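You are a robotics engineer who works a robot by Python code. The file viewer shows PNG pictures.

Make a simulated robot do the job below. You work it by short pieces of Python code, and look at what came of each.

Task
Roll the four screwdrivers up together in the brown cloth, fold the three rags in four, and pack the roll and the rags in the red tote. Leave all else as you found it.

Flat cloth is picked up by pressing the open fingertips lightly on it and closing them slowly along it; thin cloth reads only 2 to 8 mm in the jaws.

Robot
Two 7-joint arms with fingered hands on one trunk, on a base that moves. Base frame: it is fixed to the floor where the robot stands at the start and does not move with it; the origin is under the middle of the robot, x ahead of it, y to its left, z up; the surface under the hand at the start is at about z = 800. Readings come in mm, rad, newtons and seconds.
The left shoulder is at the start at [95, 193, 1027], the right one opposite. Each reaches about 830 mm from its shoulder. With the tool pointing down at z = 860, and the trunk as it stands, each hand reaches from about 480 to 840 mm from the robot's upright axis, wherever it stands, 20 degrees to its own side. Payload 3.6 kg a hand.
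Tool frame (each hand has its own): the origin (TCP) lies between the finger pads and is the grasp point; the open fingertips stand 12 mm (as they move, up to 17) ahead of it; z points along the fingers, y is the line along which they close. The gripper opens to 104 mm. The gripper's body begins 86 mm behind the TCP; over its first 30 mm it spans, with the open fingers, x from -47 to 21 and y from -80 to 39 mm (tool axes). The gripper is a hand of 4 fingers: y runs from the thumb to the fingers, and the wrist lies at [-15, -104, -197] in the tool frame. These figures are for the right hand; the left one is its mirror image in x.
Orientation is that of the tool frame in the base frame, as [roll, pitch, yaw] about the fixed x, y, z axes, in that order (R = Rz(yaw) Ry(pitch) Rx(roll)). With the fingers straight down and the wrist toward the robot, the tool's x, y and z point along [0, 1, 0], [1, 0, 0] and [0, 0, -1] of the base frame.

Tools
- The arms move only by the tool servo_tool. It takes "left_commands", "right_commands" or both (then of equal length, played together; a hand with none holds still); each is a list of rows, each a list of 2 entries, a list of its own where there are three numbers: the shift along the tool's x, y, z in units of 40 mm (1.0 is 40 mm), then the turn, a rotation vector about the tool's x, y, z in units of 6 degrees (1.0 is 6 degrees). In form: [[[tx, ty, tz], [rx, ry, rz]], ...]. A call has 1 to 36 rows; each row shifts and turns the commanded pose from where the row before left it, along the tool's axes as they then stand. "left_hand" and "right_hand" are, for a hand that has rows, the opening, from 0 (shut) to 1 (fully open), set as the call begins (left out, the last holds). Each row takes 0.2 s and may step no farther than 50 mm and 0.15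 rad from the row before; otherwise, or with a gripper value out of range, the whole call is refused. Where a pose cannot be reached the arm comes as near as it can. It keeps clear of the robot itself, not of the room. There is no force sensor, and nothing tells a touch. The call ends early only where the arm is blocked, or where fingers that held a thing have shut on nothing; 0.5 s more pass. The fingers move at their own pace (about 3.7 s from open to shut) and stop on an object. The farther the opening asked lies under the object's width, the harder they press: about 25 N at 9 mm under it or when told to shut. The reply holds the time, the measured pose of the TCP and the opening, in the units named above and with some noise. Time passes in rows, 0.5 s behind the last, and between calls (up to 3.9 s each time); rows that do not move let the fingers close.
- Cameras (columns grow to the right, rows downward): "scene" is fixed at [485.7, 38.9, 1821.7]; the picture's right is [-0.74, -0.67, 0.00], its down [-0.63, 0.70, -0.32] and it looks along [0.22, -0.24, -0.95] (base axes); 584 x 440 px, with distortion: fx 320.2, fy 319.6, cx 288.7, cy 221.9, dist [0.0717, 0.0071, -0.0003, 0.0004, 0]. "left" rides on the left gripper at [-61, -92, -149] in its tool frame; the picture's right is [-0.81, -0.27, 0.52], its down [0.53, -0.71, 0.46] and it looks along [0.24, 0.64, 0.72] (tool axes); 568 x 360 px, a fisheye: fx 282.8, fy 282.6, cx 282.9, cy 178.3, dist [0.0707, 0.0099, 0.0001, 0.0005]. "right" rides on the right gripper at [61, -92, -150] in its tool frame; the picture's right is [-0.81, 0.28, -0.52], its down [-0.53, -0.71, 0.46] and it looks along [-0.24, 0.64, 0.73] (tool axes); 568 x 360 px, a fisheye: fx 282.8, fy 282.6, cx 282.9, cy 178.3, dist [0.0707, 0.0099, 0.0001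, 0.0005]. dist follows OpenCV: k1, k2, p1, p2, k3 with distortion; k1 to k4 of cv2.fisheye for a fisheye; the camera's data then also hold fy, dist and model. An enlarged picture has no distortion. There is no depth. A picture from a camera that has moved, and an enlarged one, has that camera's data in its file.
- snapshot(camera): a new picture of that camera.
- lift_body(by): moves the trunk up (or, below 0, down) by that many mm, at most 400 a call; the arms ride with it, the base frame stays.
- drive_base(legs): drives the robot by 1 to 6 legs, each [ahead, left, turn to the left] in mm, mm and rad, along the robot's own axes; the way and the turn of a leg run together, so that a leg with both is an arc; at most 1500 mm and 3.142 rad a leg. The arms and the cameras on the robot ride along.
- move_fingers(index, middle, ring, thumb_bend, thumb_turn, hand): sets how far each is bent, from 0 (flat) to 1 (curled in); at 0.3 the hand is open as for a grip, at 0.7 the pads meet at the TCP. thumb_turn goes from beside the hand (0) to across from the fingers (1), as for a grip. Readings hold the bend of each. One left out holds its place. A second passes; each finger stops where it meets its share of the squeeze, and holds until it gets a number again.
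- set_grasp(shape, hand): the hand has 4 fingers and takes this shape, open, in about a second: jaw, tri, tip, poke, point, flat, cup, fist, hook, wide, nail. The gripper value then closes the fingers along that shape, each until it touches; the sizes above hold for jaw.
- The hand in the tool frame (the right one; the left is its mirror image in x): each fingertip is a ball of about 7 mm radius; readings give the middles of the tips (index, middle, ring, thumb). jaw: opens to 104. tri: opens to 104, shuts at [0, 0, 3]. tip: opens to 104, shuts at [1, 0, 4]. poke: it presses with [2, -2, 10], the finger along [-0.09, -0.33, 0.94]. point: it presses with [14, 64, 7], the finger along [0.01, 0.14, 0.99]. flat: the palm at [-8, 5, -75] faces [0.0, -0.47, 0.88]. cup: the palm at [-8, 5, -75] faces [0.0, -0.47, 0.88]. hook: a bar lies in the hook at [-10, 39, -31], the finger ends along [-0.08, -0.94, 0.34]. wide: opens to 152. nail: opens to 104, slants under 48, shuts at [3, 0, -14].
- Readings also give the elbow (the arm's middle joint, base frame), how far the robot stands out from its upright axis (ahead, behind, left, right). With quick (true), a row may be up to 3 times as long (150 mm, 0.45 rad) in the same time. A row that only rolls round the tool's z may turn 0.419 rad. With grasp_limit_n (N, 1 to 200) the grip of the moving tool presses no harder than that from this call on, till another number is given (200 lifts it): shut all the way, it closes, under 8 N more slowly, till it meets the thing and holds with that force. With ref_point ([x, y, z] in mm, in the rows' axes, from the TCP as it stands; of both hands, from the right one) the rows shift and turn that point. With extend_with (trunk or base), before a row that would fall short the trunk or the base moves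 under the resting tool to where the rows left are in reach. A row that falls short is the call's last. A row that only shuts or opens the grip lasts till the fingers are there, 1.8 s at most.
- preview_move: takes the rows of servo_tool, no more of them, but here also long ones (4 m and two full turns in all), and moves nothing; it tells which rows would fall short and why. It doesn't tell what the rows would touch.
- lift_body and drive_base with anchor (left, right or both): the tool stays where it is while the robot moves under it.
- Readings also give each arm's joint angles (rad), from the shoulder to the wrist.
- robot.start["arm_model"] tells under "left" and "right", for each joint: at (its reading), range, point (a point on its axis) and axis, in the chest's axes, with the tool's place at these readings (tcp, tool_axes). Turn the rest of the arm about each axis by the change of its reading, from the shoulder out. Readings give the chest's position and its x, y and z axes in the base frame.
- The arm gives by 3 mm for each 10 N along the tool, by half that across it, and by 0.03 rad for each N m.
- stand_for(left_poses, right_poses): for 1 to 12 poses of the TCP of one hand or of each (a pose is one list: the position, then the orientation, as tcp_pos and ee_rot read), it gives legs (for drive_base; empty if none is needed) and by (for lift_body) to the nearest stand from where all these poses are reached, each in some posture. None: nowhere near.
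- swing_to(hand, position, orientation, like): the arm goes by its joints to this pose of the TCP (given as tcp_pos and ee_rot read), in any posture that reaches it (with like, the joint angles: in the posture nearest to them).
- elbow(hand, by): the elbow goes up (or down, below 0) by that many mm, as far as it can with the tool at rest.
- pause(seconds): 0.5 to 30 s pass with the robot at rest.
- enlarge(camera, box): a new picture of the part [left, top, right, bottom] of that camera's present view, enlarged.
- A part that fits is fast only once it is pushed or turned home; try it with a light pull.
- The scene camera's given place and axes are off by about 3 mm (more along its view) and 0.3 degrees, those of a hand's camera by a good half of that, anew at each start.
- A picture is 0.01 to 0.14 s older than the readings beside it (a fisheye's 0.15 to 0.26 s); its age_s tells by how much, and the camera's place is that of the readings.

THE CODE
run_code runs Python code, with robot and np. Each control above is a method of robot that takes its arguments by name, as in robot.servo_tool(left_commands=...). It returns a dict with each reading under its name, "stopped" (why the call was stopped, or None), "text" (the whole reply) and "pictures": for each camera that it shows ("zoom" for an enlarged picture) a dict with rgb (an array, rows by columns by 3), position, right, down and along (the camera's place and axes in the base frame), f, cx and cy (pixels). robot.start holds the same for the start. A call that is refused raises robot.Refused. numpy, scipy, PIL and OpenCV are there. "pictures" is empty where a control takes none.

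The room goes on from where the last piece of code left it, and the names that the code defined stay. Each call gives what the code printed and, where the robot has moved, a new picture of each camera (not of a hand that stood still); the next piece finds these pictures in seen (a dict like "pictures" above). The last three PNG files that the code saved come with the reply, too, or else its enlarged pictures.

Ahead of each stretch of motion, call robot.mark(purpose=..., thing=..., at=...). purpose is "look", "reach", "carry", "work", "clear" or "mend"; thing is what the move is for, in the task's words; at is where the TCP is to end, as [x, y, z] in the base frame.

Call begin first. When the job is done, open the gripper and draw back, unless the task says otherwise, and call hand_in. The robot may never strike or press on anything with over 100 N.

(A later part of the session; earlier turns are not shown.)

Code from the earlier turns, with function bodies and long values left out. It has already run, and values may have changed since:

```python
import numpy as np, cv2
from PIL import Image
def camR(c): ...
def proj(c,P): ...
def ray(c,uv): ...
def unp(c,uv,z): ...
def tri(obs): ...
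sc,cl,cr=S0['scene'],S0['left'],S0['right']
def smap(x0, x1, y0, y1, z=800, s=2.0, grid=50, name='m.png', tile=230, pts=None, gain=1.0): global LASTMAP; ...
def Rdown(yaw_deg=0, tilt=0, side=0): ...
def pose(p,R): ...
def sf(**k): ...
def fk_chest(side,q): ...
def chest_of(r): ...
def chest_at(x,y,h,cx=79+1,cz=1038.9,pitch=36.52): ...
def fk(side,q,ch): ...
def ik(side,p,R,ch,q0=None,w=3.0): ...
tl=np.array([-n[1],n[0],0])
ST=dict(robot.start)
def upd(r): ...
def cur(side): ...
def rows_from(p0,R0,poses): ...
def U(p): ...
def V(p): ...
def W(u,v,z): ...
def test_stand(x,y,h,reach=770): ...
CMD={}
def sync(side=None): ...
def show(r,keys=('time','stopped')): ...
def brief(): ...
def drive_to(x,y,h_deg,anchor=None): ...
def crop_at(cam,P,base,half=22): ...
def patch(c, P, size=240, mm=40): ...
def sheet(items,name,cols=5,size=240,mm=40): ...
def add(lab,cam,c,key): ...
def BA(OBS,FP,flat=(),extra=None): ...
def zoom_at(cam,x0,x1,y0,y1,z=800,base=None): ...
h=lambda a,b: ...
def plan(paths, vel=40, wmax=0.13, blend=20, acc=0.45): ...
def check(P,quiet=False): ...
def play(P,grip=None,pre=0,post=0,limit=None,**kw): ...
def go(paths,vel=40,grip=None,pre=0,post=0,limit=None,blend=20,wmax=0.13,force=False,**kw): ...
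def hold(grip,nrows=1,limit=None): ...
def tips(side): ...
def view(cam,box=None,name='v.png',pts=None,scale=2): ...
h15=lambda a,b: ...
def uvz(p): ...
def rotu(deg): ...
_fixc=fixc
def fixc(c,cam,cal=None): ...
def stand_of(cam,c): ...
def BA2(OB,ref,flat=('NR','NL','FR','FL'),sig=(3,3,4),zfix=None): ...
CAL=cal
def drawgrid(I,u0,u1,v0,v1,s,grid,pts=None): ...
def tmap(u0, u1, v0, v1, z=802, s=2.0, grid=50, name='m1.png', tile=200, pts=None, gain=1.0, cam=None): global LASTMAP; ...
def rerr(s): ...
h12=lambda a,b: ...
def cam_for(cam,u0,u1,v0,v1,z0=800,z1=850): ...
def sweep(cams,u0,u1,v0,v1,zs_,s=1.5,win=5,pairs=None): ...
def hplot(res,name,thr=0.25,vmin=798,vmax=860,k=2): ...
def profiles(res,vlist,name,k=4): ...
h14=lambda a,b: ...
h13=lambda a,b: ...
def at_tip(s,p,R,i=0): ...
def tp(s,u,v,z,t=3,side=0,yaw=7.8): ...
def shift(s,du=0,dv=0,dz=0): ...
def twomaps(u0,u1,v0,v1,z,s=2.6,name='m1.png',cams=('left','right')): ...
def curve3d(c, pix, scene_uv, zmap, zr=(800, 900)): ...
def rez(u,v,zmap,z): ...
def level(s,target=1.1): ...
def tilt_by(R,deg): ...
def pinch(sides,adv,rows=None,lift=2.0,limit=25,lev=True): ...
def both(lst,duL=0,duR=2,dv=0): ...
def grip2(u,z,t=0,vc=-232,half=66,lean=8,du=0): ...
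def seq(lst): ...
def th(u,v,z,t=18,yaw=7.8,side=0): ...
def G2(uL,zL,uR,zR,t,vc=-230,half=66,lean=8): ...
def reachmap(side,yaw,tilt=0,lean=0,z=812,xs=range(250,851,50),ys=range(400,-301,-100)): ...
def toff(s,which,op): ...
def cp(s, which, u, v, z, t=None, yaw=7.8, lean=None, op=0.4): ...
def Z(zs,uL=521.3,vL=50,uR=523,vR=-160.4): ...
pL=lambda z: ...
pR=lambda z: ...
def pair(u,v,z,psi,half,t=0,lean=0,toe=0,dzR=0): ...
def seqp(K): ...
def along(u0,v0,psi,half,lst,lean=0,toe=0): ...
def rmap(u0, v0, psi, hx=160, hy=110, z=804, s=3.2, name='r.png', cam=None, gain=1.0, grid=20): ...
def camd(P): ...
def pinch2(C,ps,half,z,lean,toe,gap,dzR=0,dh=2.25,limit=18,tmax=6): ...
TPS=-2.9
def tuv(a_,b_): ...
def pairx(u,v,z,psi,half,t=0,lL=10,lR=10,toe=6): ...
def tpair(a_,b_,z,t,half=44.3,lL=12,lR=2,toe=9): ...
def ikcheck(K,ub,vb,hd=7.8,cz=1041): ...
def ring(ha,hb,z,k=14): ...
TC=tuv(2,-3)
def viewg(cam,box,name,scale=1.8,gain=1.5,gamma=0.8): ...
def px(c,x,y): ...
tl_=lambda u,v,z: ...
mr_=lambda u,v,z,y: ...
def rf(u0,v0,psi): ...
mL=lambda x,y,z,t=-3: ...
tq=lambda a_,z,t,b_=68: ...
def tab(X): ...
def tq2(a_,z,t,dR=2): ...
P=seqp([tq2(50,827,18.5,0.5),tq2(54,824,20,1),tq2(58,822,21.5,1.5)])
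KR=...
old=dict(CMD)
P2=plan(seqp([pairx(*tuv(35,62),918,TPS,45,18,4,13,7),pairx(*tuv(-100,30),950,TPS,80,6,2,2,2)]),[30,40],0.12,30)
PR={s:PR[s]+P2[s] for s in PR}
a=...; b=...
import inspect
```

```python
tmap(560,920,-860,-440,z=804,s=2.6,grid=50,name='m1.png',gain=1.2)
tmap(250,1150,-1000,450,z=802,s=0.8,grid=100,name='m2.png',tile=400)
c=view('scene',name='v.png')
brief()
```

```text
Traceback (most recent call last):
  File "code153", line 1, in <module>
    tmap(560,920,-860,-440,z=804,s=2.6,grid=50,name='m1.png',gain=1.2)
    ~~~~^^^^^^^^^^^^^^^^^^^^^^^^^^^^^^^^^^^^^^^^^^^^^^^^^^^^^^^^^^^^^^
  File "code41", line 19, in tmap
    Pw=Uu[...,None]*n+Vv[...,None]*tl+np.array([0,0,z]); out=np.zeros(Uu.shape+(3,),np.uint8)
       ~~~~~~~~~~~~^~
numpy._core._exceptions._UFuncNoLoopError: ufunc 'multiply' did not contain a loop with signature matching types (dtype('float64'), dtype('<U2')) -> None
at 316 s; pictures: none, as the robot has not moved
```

```python
n=np.array([tl[1],-tl[0],0.]); print(n,tl,np.degrees(np.arctan2(n[1],n[0])))
tmap(560,920,-860,-440,z=804,s=2.6,grid=50,name='m1.png',gain=1.2)
tmap(250,1150,-1000,450,z=802,s=0.8,grid=100,name='m2.png',tile=400)
c=view('scene',name='v.png')
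brief()
```

```text
[0.99074784 0.13571557 0.        ] [-0.13571557  0.99074784  0.        ] 7.8
left p [773.4 405.6 949.6] uv 821.3 296.9 err [-0.3  0.5 -0.4] rot 0.23 gap 40.9 q [2.691, 0.562, -1.967, 1.515, 1.396, -0.96, 0.997] el [414.0, 591.0, 1148.0]
right p [787.1 246.  950.4] uv 813.2 136.9 err [-0.3  0.3  0.4] rot 0.18 gap 42.6 q [2.313, 0.459, -1.386, 1.506, 1.012, -1.405, 1.066] el [537.0, -40.0, 1065.0]
t 315.8 base [115.2, 210.4, 0.132] chest [193.3, 221.7, 1040.6]
at 316 s; pictures: m1.png, m2.png, v.png
```

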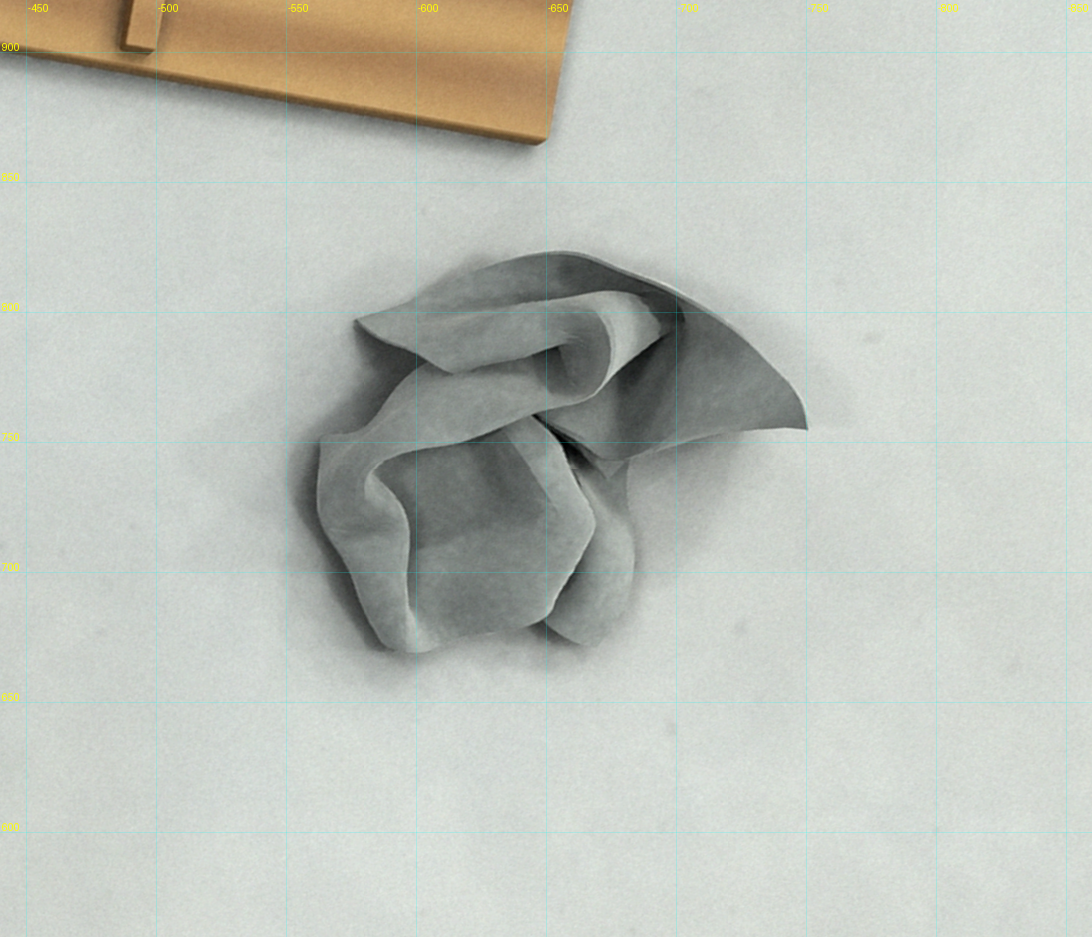

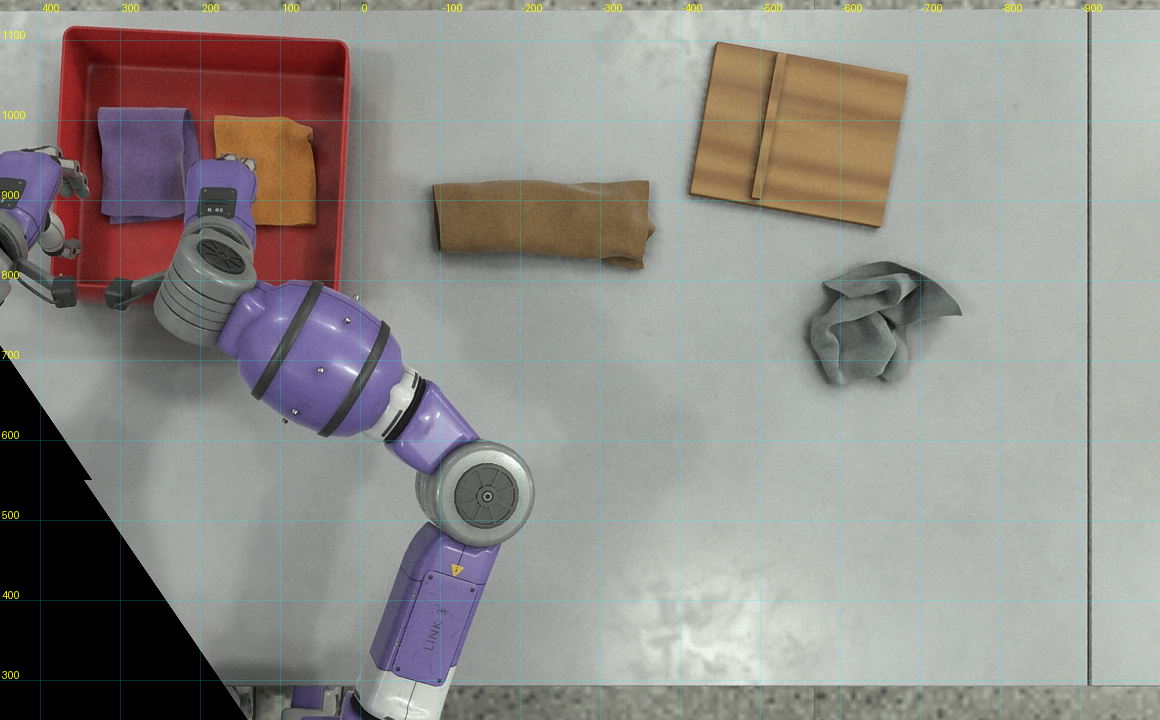

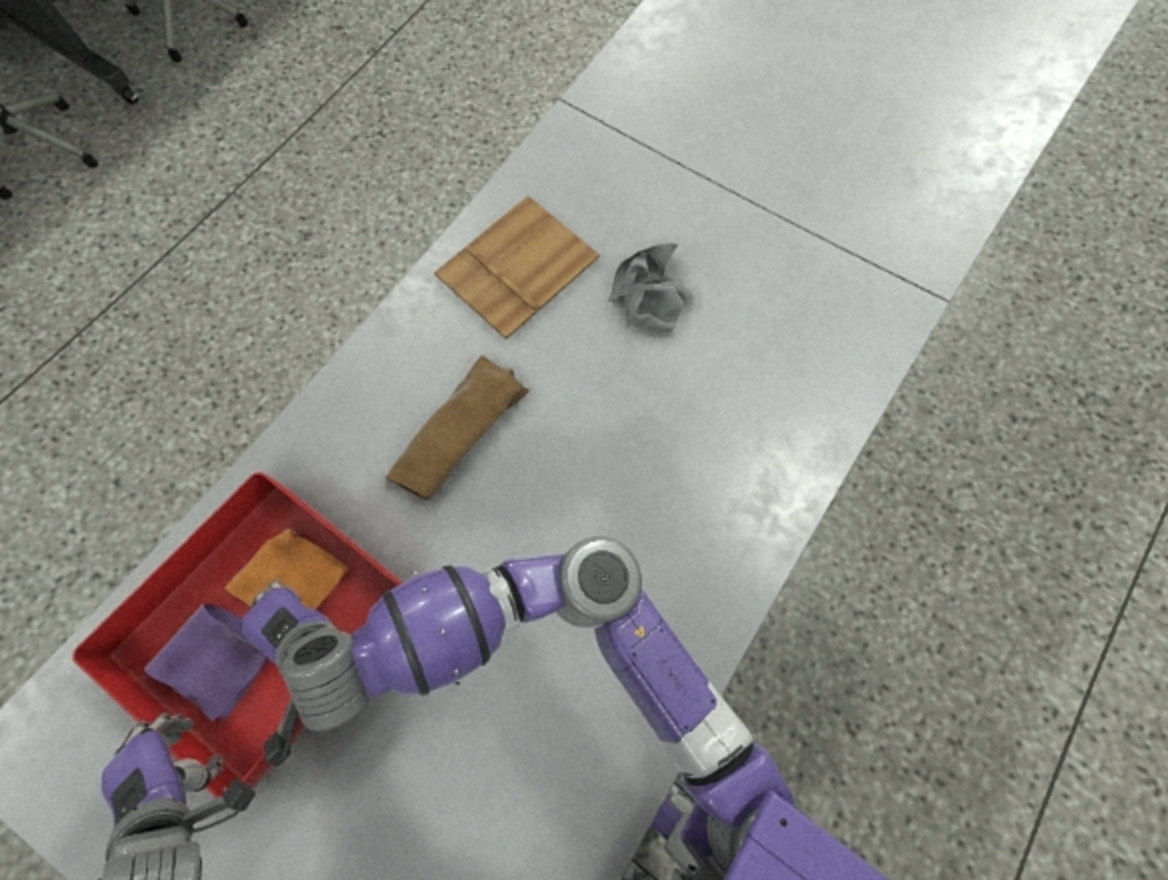

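```python
gS=viewg('scene',[292,112,362,176],'g1.png',scale=2.0,gain=1.3,gamma=0.9); print(gS['rgb'].shape)
```

```text
(443, 584, 3)
at 316 s; pictures: g1.png
```

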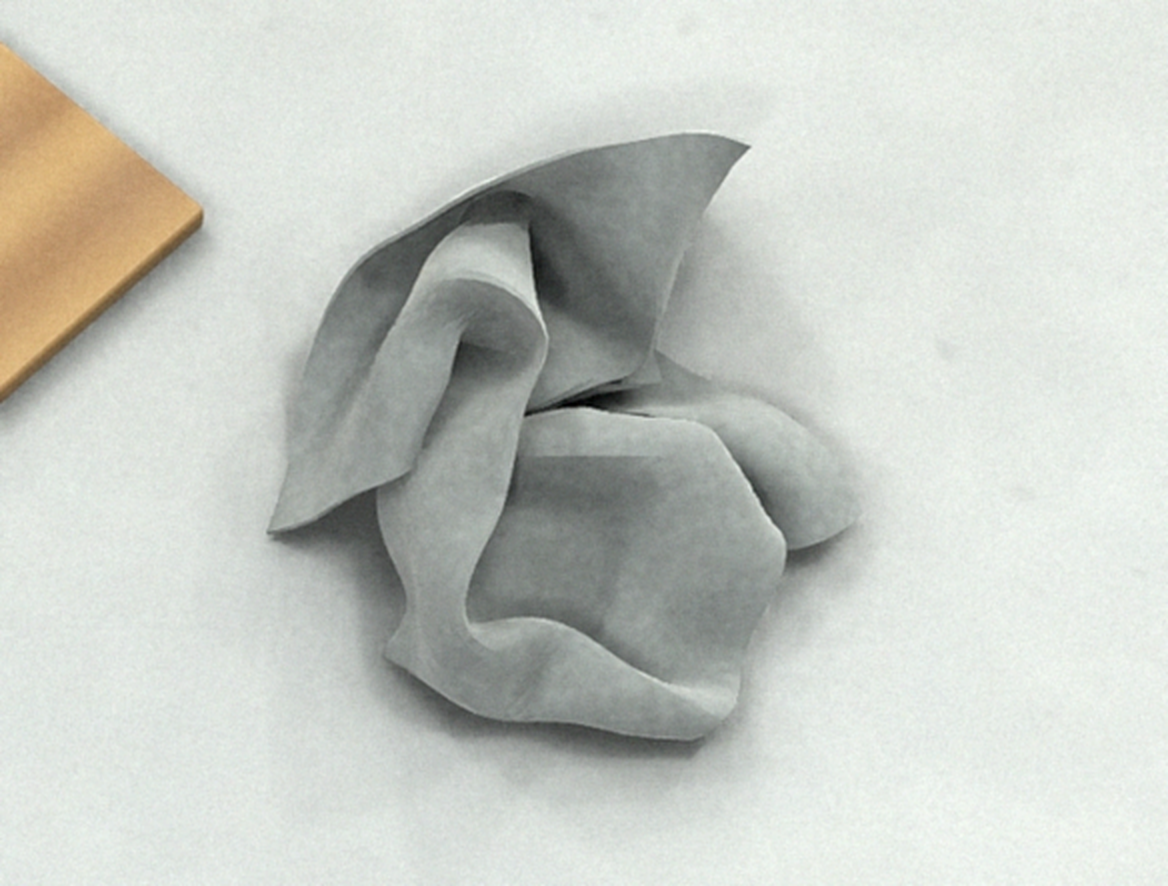

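```python
robot.mark(purpose='reach',thing='grey rag',at=[float(x) for x in W(715,-655,950)])
p=W(40,-665,0); r=drive_to(p[0],p[1],7.8); brief()
bx,by,bh=ST['robot x, y, heading']; print(uvz(np.array([bx,by,0])),np.degrees(bh))
```

```text
leg [[-1.00915e+02 -8.58030e+02  4.00000e-03]]
stopped: None wall 6.5
left p [ 789.9 -447.3  949.6] uv 721.9 -550.4 err [0. 0. 0.] rot 0.0 gap 40.9 q [2.691, 0.562, -1.967, 1.515, 1.396, -0.962, 0.995] el [429.0, -267.0, 1148.0]
right p [ 805.7 -606.9  950.2] uv 715.9 -710.6 err [0. 0. 0.] rot 0.0 gap 42.6 q [2.313, 0.459, -1.386, 1.504, 1.014, -1.405, 1.063] el [559.0, -896.0, 1065.0]
t 323.7 base [133.8, -647.9, 0.147] chest [211.9, -637.4, 1040.6]
[  44.6 -660.1    0. ] 8.422479588423101
at 324 s; pictures: scene, right, left
```

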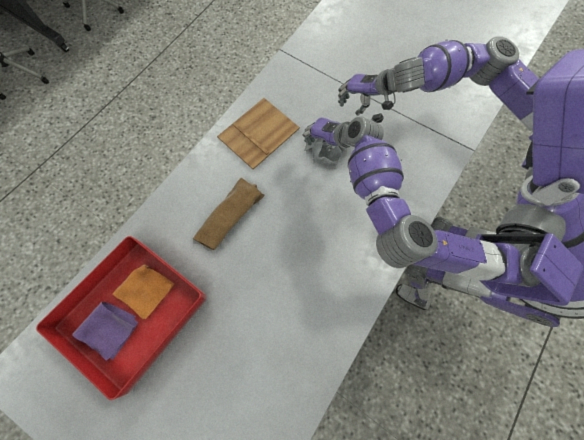

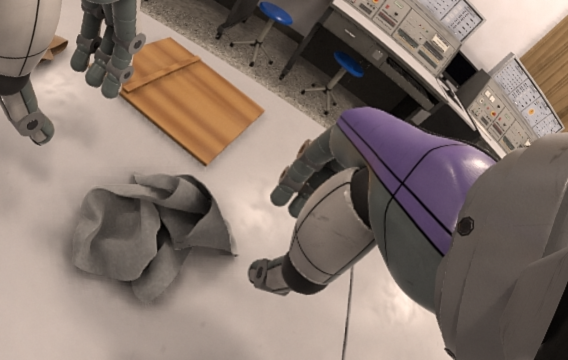

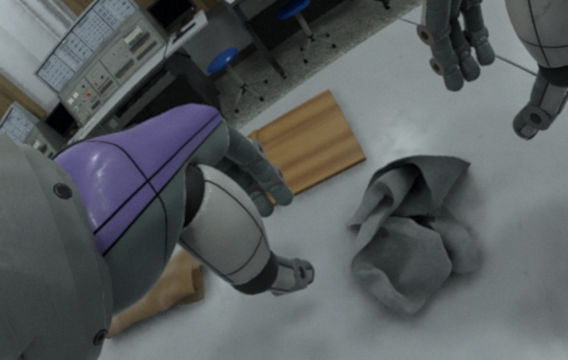

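```python
gR=viewg('right',[55,155,255,315],'gR.png',scale=2.0,gain=1.4,gamma=0.85)
gL=viewg('left',[325,140,505,325],'gL.png',scale=2.4,gain=1.9,gamma=0.85)
print(gR['rgb'].shape,gL['rgb'].shape)
```

```text
(568, 568, 3) (568, 568, 3)
at 324 s; pictures: gR.png, gL.png
```

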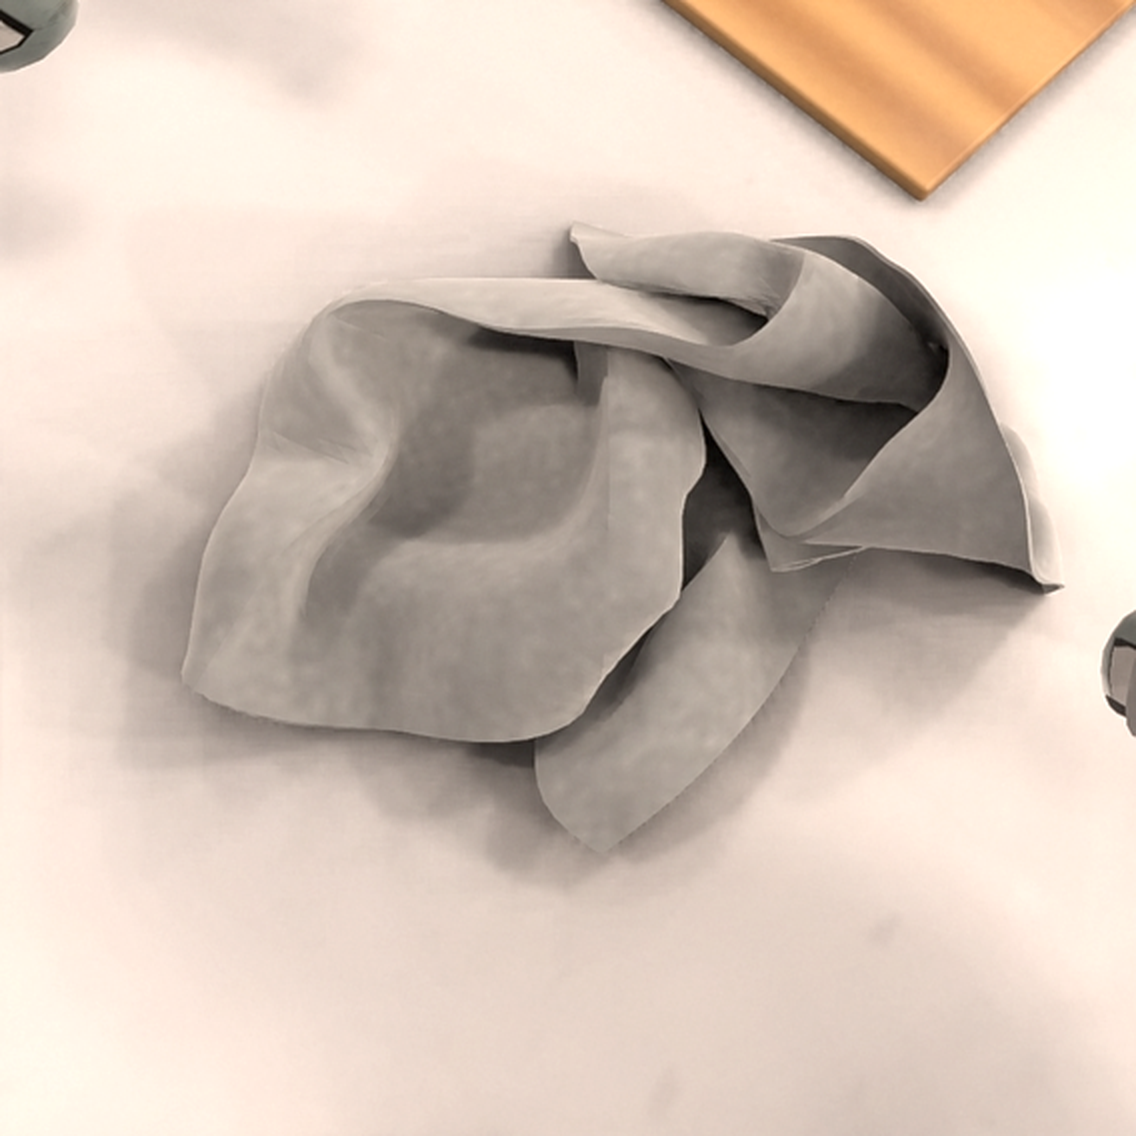

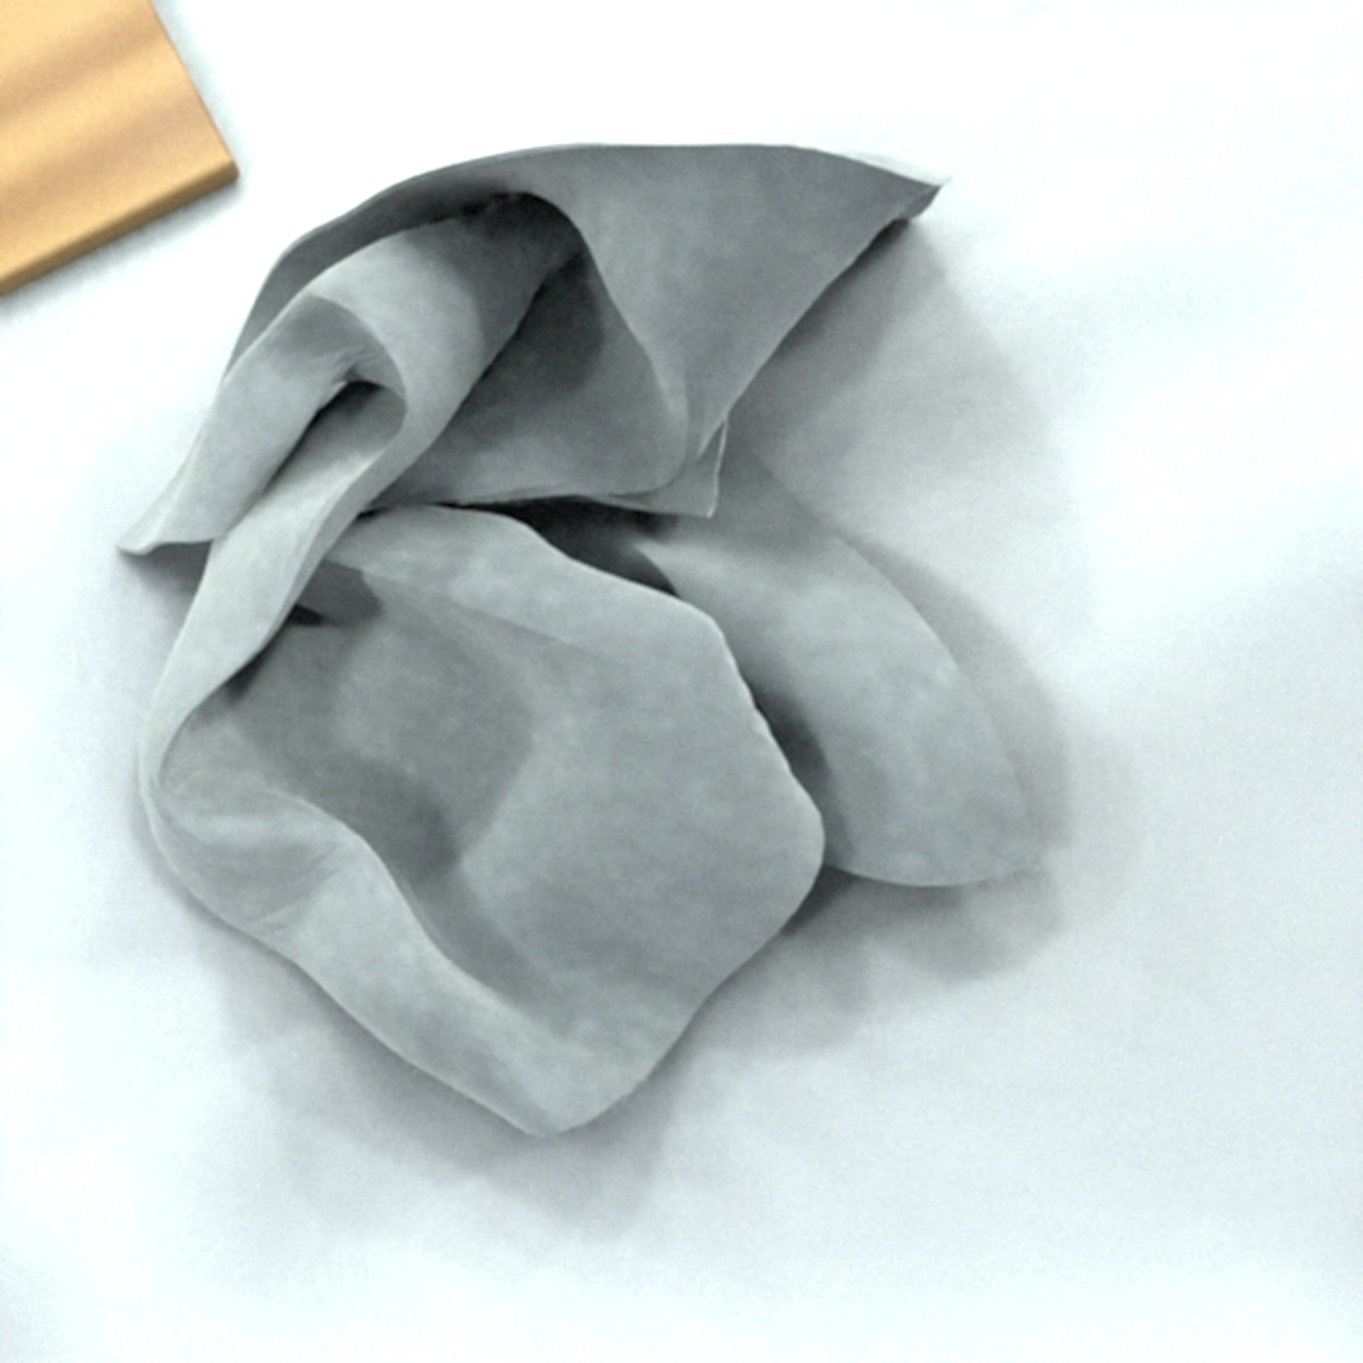

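```python
F={'A':[(750,147),(1062,587),(950,178)],'B':[(268,532),(574,222),(117,547)],'C':[(858,522),(606,854),(1040,868)],'D':[(700,742),(183,680),(545,1133)],'E':[(660,382),(775,572),(712,516)],
'A2':[None,(1048,591),(925,215)],'bowlR':[(786,548),(565,728),(822,840)],'bowlR2':[(706,424),(680,592),(718,625)],'ridgeE':[(650,362),(790,535),(690,470)],'loop':[(546,335),(745,345),(406,410)],'loop2':[(455,278),(803,253),(305,295)],'bc':[(412,470),(597,278),(213,540)]}
for k,o in F.items():
    obs=[(c,px(c,*q)) for c,q in zip((gS,gR,gL),o) if q]
    P,res=tri(obs); P2,res2=tri(obs[-2:]); print(k,uvz(P),res,' hands only',uvz(P2),res2)
# board corner as a check
obs=[(gS,px(gS,203,215)),(gR,px(gR,924,190)),(gL,px(gL,236,168))]; print('board',uvz(tri(obs)[0]),tri(obs)[1])
```

```text
A [ 743.1 -715.8  850.8] [1.2, 2.0, 3.0]  hands only [ 756.5 -723.9  827.3] [0.5, 0.5]
B [ 794.6 -573.3  807.9] [1.4, 0.9, 2.0]  hands only [ 803.2 -570.4  793.6] [0.5, 0.5]
C [ 669.4 -660.9  811.7] [0.6, 1.4, 1.6]  hands only [ 672.3 -662.2  799.3] [0.9, 0.9]
D [ 668.8 -582.2  813.1] [0.3, 0.6, 0.8]  hands only [ 669.1 -581.9  810.8] [0.7, 0.7]
E [ 730.8 -660.9  821.7] [1.3, 0.9, 2.0]  hands only [ 736.4 -662.2  807.7] [0.4, 0.4]
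A2 [ 764.8 -726.1  806.1] [0.8, 0.8]  hands only [ 764.8 -726.1  806.1] [0.8, 0.8]
bowlR [ 682.7 -640.7  817.8] [3.2, 3.6, 2.0]  hands only [ 689.2 -641.6  799.6] [1.6, 1.6]
bowlR2 [ 710.1 -646.5  838.4] [1.4, 1.1, 2.5]  hands only [ 713.7 -646.8  827.5] [1.4, 1.4]
ridgeE [ 734.8 -660.   830.7] [0.1, 0.7, 0.8]  hands only [ 736.3 -660.3  827.7] [0.7, 0.7]
loop [ 751.9 -629.9  863.4] [1.3, 1.7, 2.9]  hands only [ 763.  -629.7  844.6] [0.8, 0.8]
loop2 [ 778.5 -628.9  866.5] [1.7, 1.4, 2.6]  hands only [ 789.9 -628.5  850.2] [0.0, 0.0]
bc [ 765.3 -592.7  838.1] [1.4, 1.9, 2.9]  hands only [ 779.1 -589.2  814.5] [0.3, 0.3]
board [ 861.2 -641.9  811.9] [2.0, 0.2, 2.1]
at 324 s; pictures: none, as the robot has not moved
```

```python
T=np.r_[tips('left'),tips('right')]
c=view('scene',[295,65,385,155],name='v.png',pts=T,scale=2.2)
print(gR['position'],gL['position'])
```

```text
[ 691.64940537 -565.55055877 1095.56690583] [ 685.26732178 -508.65872144 1091.07943099]
at 324 s; pictures: v.png
```

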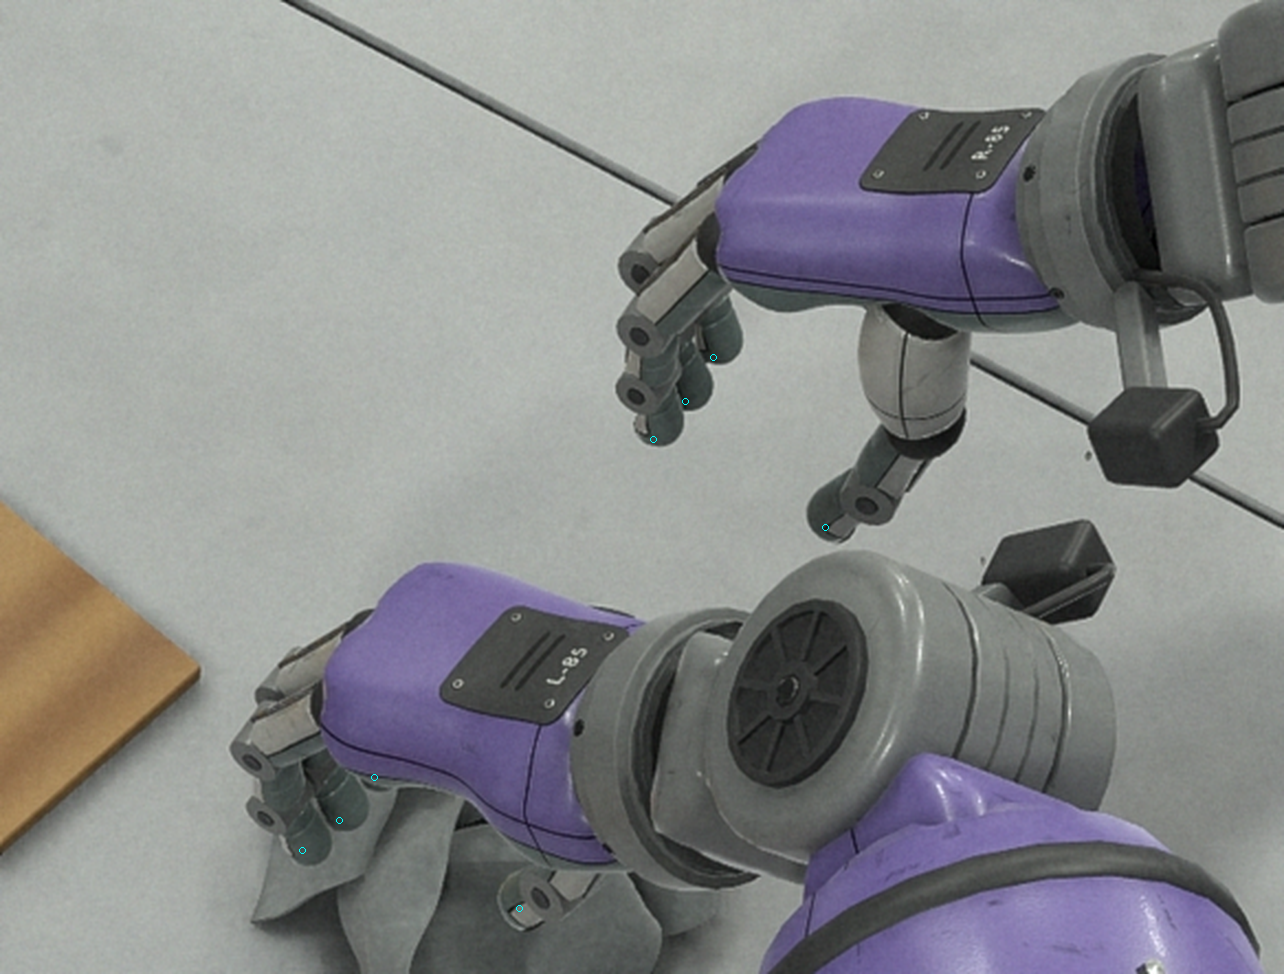

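```python
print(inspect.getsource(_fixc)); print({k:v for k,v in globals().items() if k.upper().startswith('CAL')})
T=np.r_[tips('left'),tips('right')]
from PIL import ImageDraw
def circ(c,P,r,name,scale=2):
    I=Image.fromarray(c['rgb']); I=I.resize((int(I.width*scale),int(I.height*scale)),Image.LANCZOS); D=ImageDraw.Draw(I)
    for p_,uv in zip(P,proj(c,P)):
        rr=r*c['f']/np.linalg.norm(p_-np.asarray(c['position']))*scale
        a,b=(uv+0.5)*scale-0.5; D.ellipse([a-rr,b-rr,a+rr,b+rr],outline=(0,255,255)); 
    I.save(name)
c1=view('scene',[328,84,368,118],name=None); circ(c1,T,7,'c1.png')
c2=view('scene',[305,120,345,152],name=None); circ(c2,T,7,'c2.png')
```

```text
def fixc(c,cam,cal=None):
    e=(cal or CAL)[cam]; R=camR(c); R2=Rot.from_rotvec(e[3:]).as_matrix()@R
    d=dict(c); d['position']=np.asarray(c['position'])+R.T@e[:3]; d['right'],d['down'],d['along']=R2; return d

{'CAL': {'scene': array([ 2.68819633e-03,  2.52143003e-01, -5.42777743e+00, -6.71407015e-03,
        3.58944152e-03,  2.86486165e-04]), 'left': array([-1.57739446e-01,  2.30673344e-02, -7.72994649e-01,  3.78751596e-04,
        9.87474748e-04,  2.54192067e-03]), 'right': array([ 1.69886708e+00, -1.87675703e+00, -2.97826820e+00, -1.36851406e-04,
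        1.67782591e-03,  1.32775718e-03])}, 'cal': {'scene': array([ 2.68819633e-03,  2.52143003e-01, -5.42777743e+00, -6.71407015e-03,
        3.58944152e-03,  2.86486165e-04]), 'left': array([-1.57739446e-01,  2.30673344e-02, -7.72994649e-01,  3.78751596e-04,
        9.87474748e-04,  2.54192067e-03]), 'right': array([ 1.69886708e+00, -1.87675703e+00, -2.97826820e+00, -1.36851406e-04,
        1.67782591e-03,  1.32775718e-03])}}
at 324 s; pictures: c1.png, c2.png
```

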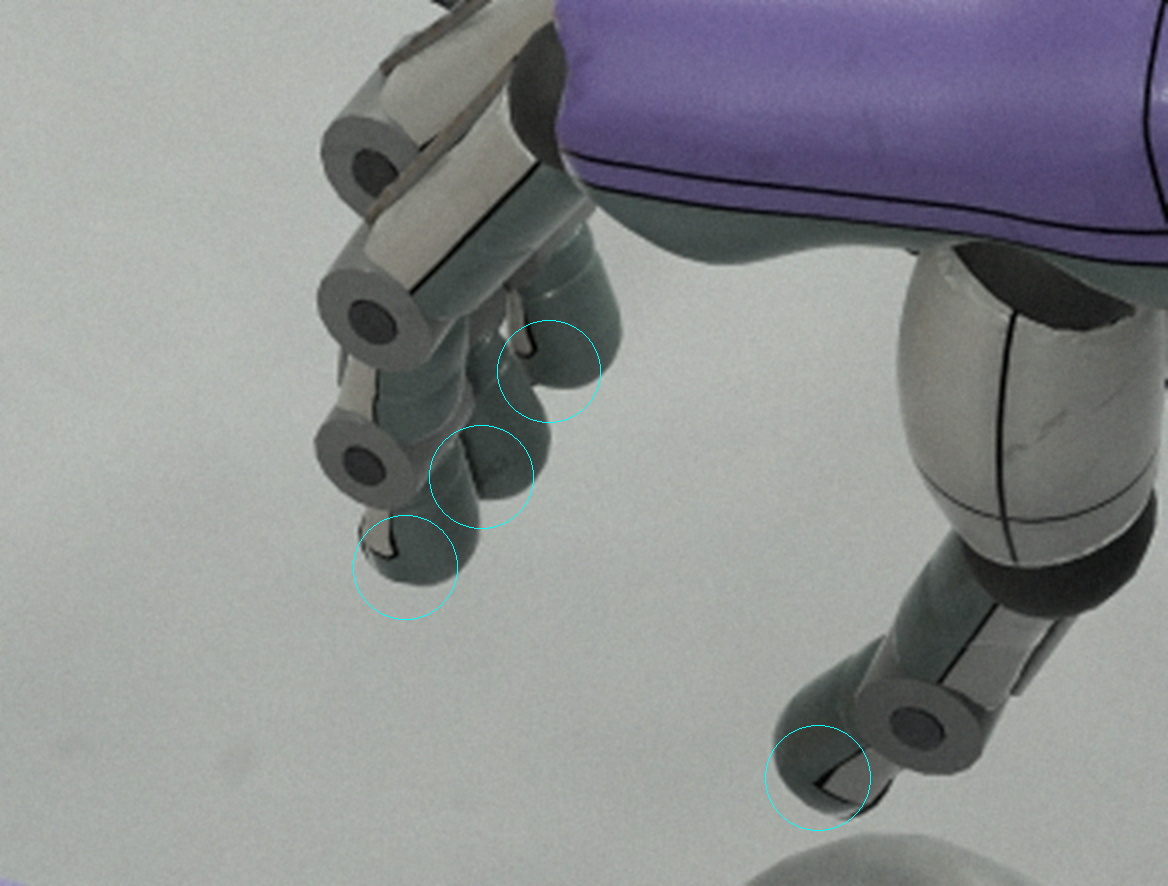

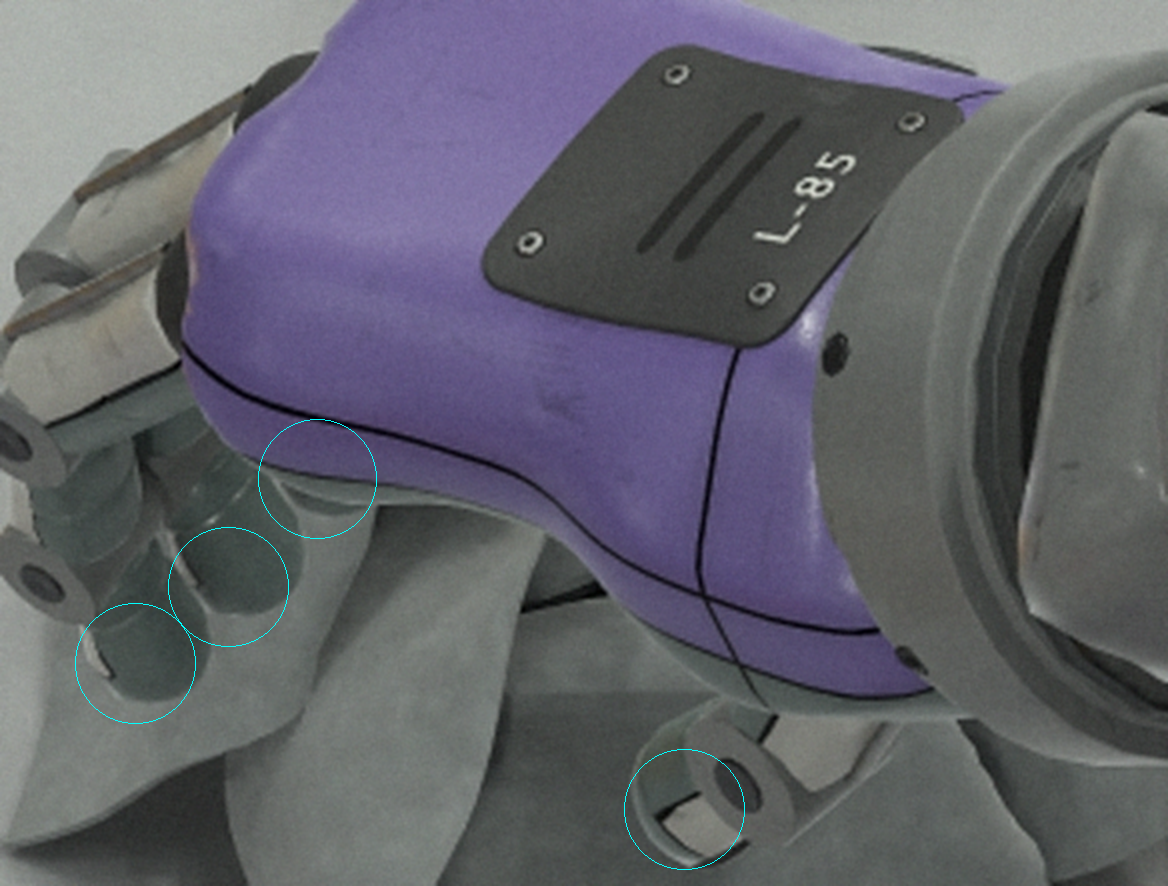

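```python
CAL0={k:v.copy() for k,v in CAL.items()}
obs=[(c1,T[4],(421,528)),(c1,T[5],(495,443)),(c1,T[6],(567,334)),(c2,T[2],(150,642)),(c2,T[1],(243,557))]
D_=np.array([T_-unp(c_,h(*q),T_[2]) for c_,T_,q in obs]); print([uvz(d) for d in D_]); sh=D_.mean(0); print(uvz(sh))
def setshift(sh):
    CAL['scene']=CAL0['scene'].copy(); CAL['scene'][:3]+=camR(sc.get('raw',sc))@sh; global SHIFT; SHIFT=sh
# note: position offset is expressed in each picture's own axes; keep it simple by wrapping fixc
SHIFT=sh.copy()
def fixc(c,cam,cal=None):
    c=c.get('raw',c); d=_fixc(c,cam,cal); d['raw']=c
    if cam=='scene': d['position']=d['position']+SHIFT
    return d
sc_=gS['sc']; gS=fixc(gS,'scene'); gS['sc']=sc_
for k,o in F.items():
    obs=[(c,px(c,*q)) for c,q in zip((gS,gR,gL),o) if q]
    P,res=tri(obs); print(k,uvz(P),res)
obs=[(gS,px(gS,203,215)),(gR,px(gR,924,190)),(gL,px(gL,236,168))]; print('board',uvz(tri(obs)[0]),tri(obs)[1])
```

```text
[array([-1.5,  6.2,  0. ]), array([-1.3,  5.4,  0. ]), array([-1.1,  6.2,  0. ]), array([-0.2,  3.3,  0. ]), array([-0.8,  4.3,  0. ])]
[-1.   5.1  0. ]
A [ 745.2 -716.9  845.4] [2.2, 2.7, 1.8]
B [ 796.8 -572.1  803. ] [0.5, 1.1, 0.9]
C [ 670.8 -661.7  803.2] [1.1, 1.5, 0.6]
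D [ 669.7 -581.2  806.5] [0.6, 1.0, 0.6]
E [ 732.9 -661.3  815. ] [0.6, 0.9, 0.8]
A2 [ 764.8 -726.1  806.1] [0.8, 0.8]
bowlR [ 684.2 -640.9  810.2] [4.2, 3.9, 1.2]
bowlR2 [ 712.  -646.6  831.7] [0.2, 1.5, 1.4]
ridgeE [ 736.9 -660.3  824.4] [1.7, 1.5, 0.7]
loop [ 753.8 -629.5  858.5] [1.1, 2.0, 1.7]
loop2 [ 780.5 -628.3  862.3] [0.7, 1.5, 1.5]
bc [ 767.4 -591.7  833.1] [0.8, 1.9, 2.0]
board [ 863.4 -641.4  807.9] [0.3, 1.0, 0.8]
at 324 s; pictures: none, as the robot has not moved
```

```python
gR2=viewg('right',[150,200,250,290],'gR.png',scale=2.0,gain=1.5,gamma=0.75)
gL2=viewg('left',[395,145,485,235],'gL.png',scale=2.0,gain=2.0,gamma=0.75)
gL3=viewg('left',[335,155,425,245],'gL2.png',scale=2.0,gain=2.0,gamma=0.75)
```

```text
at 324 s; pictures: gR.png, gL.png, gL2.png
```

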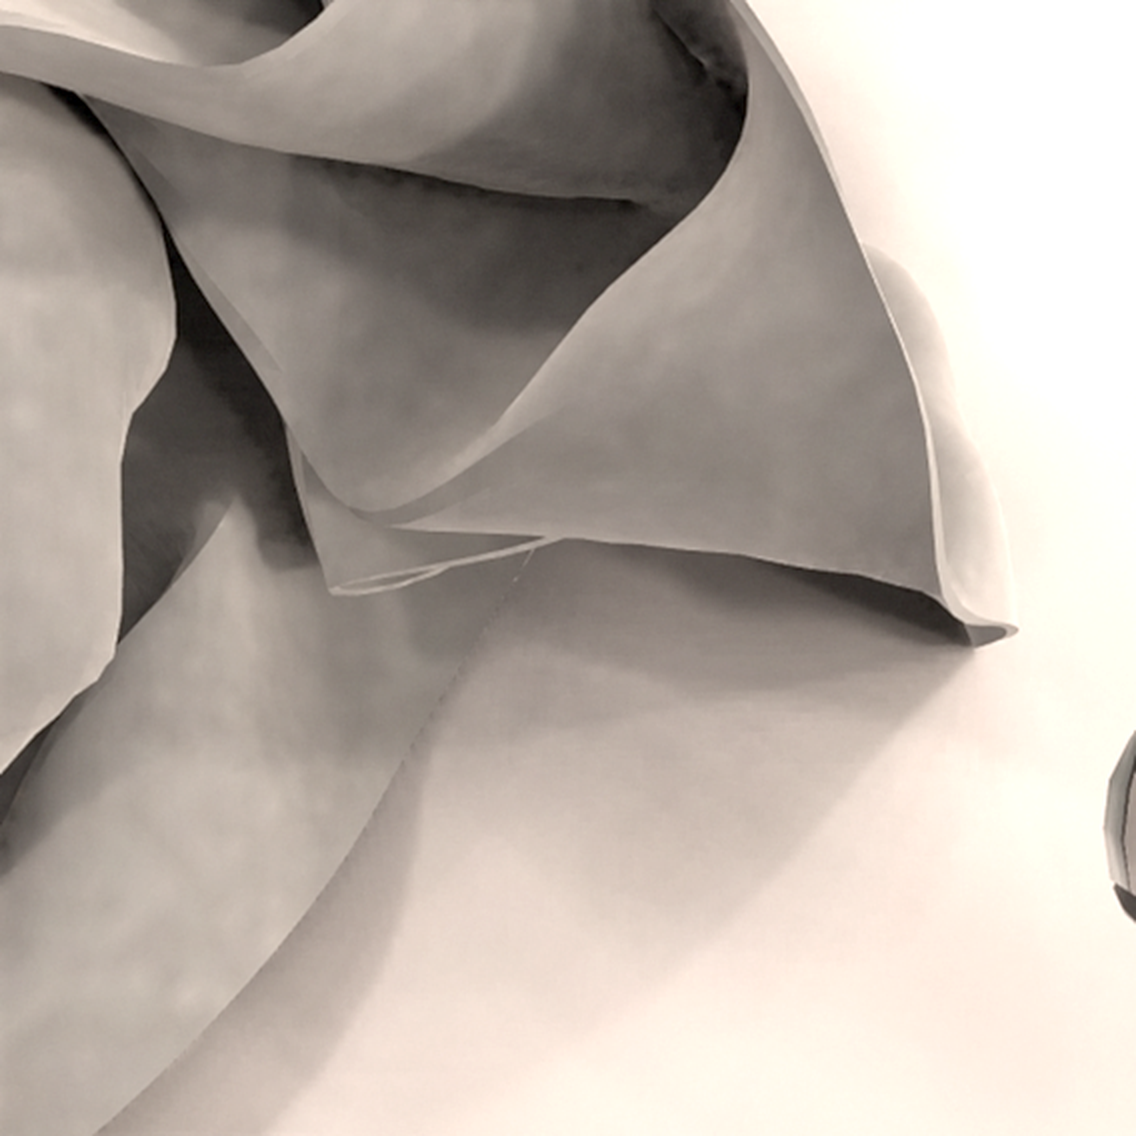

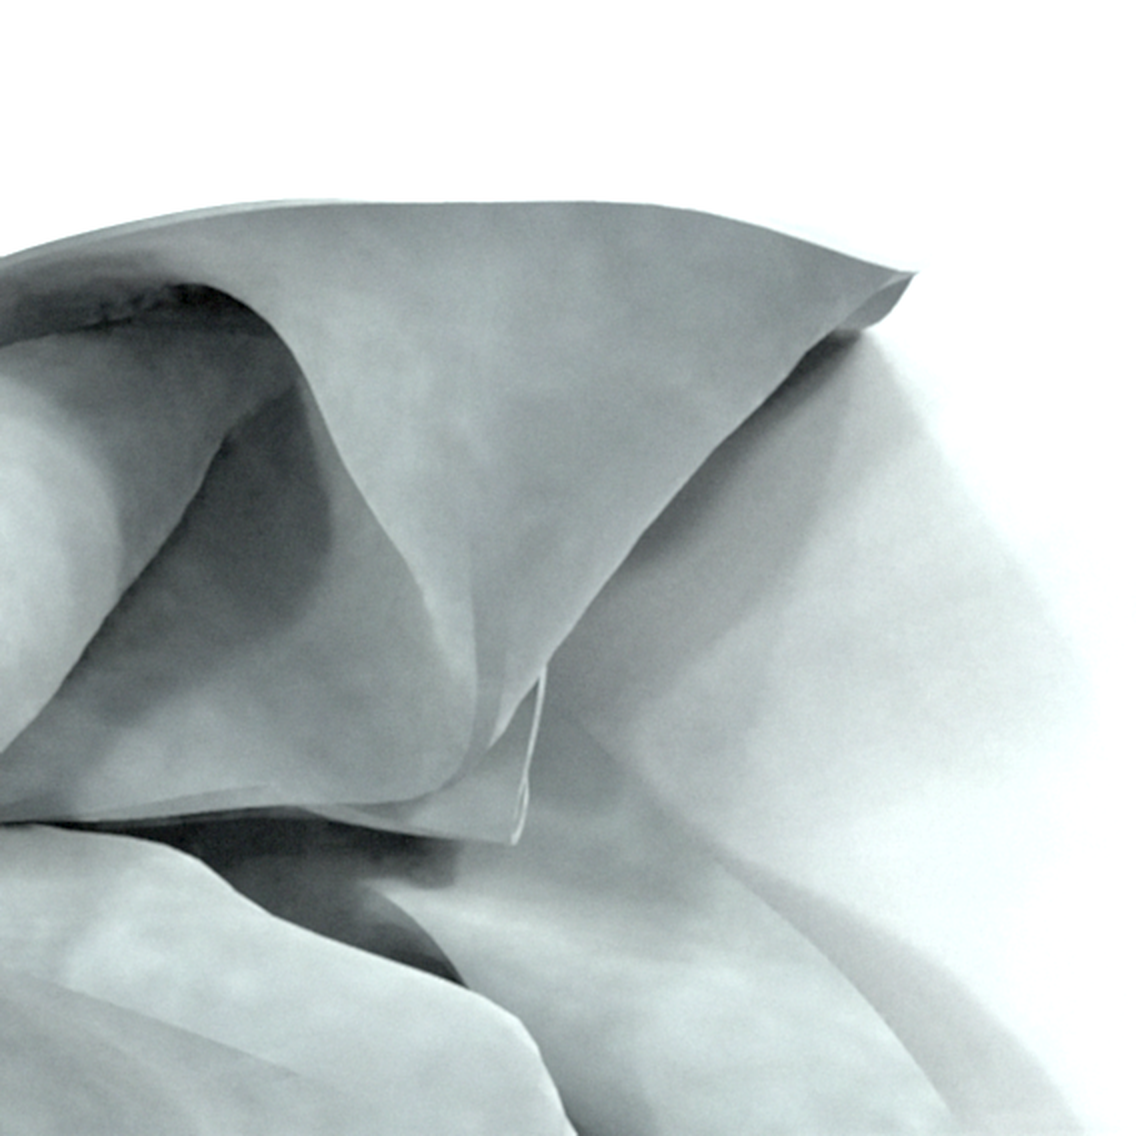

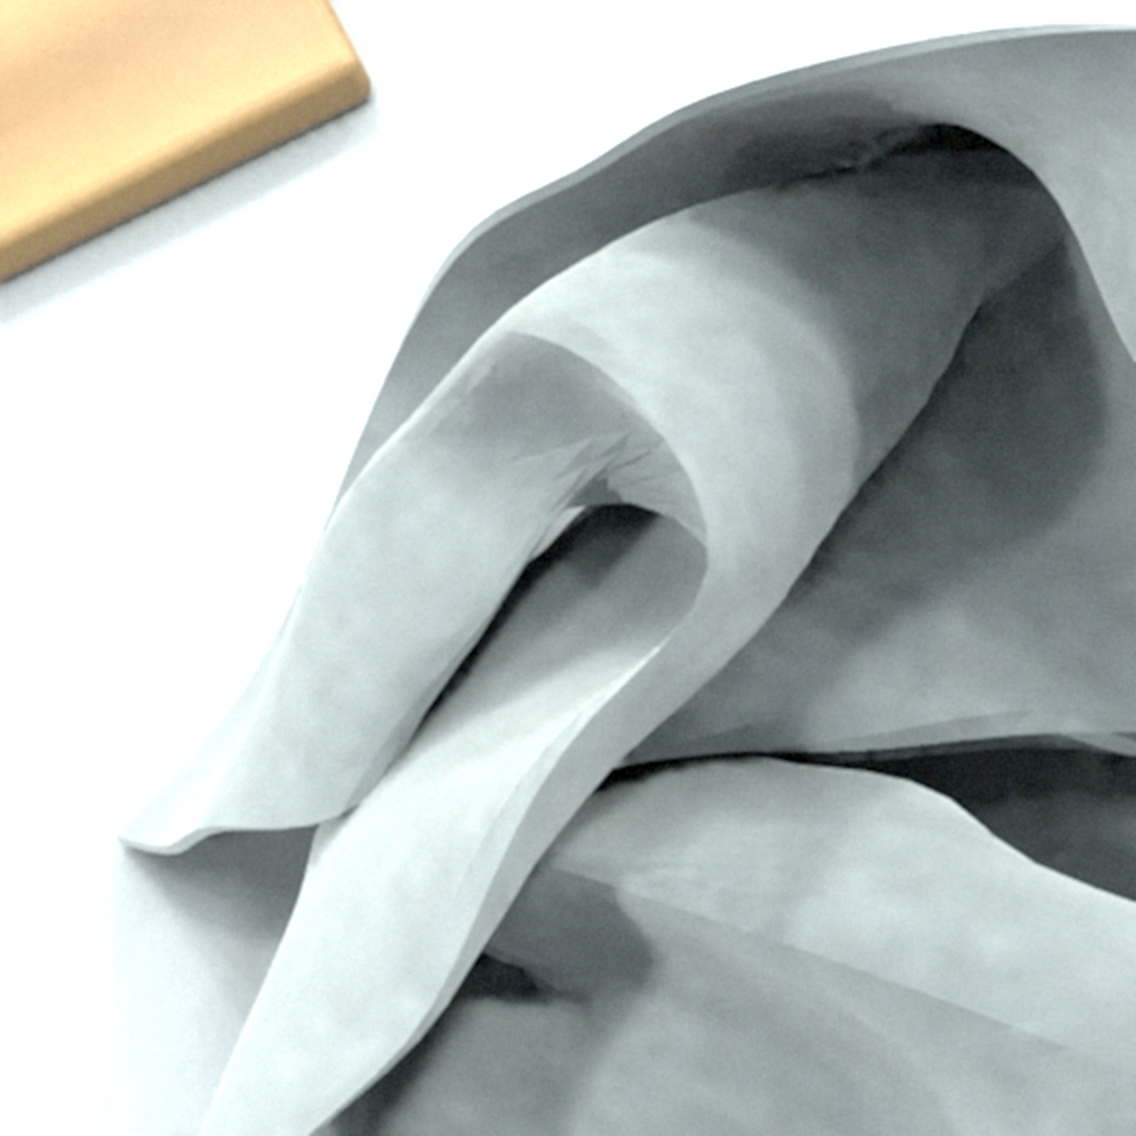

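```python
pB=(794,-590); pC=(688,-660)
pts=[W(*pB,808),W(*pC,808)]
tmap(640,850,-760,-540,z=808,s=4.5,grid=20,name='m1.png',cam=gR,gain=1.3,pts=pts)
tmap(640,850,-760,-540,z=808,s=4.5,grid=20,name='m2.png',cam=gL,gain=1.8,pts=pts)
tmap(640,850,-760,-540,z=808,s=4.5,grid=20,name='m3.png',cam=gS,gain=1.3,pts=pts)
```

```text
at 324 s; pictures: m1.png, m2.png, m3.png
```

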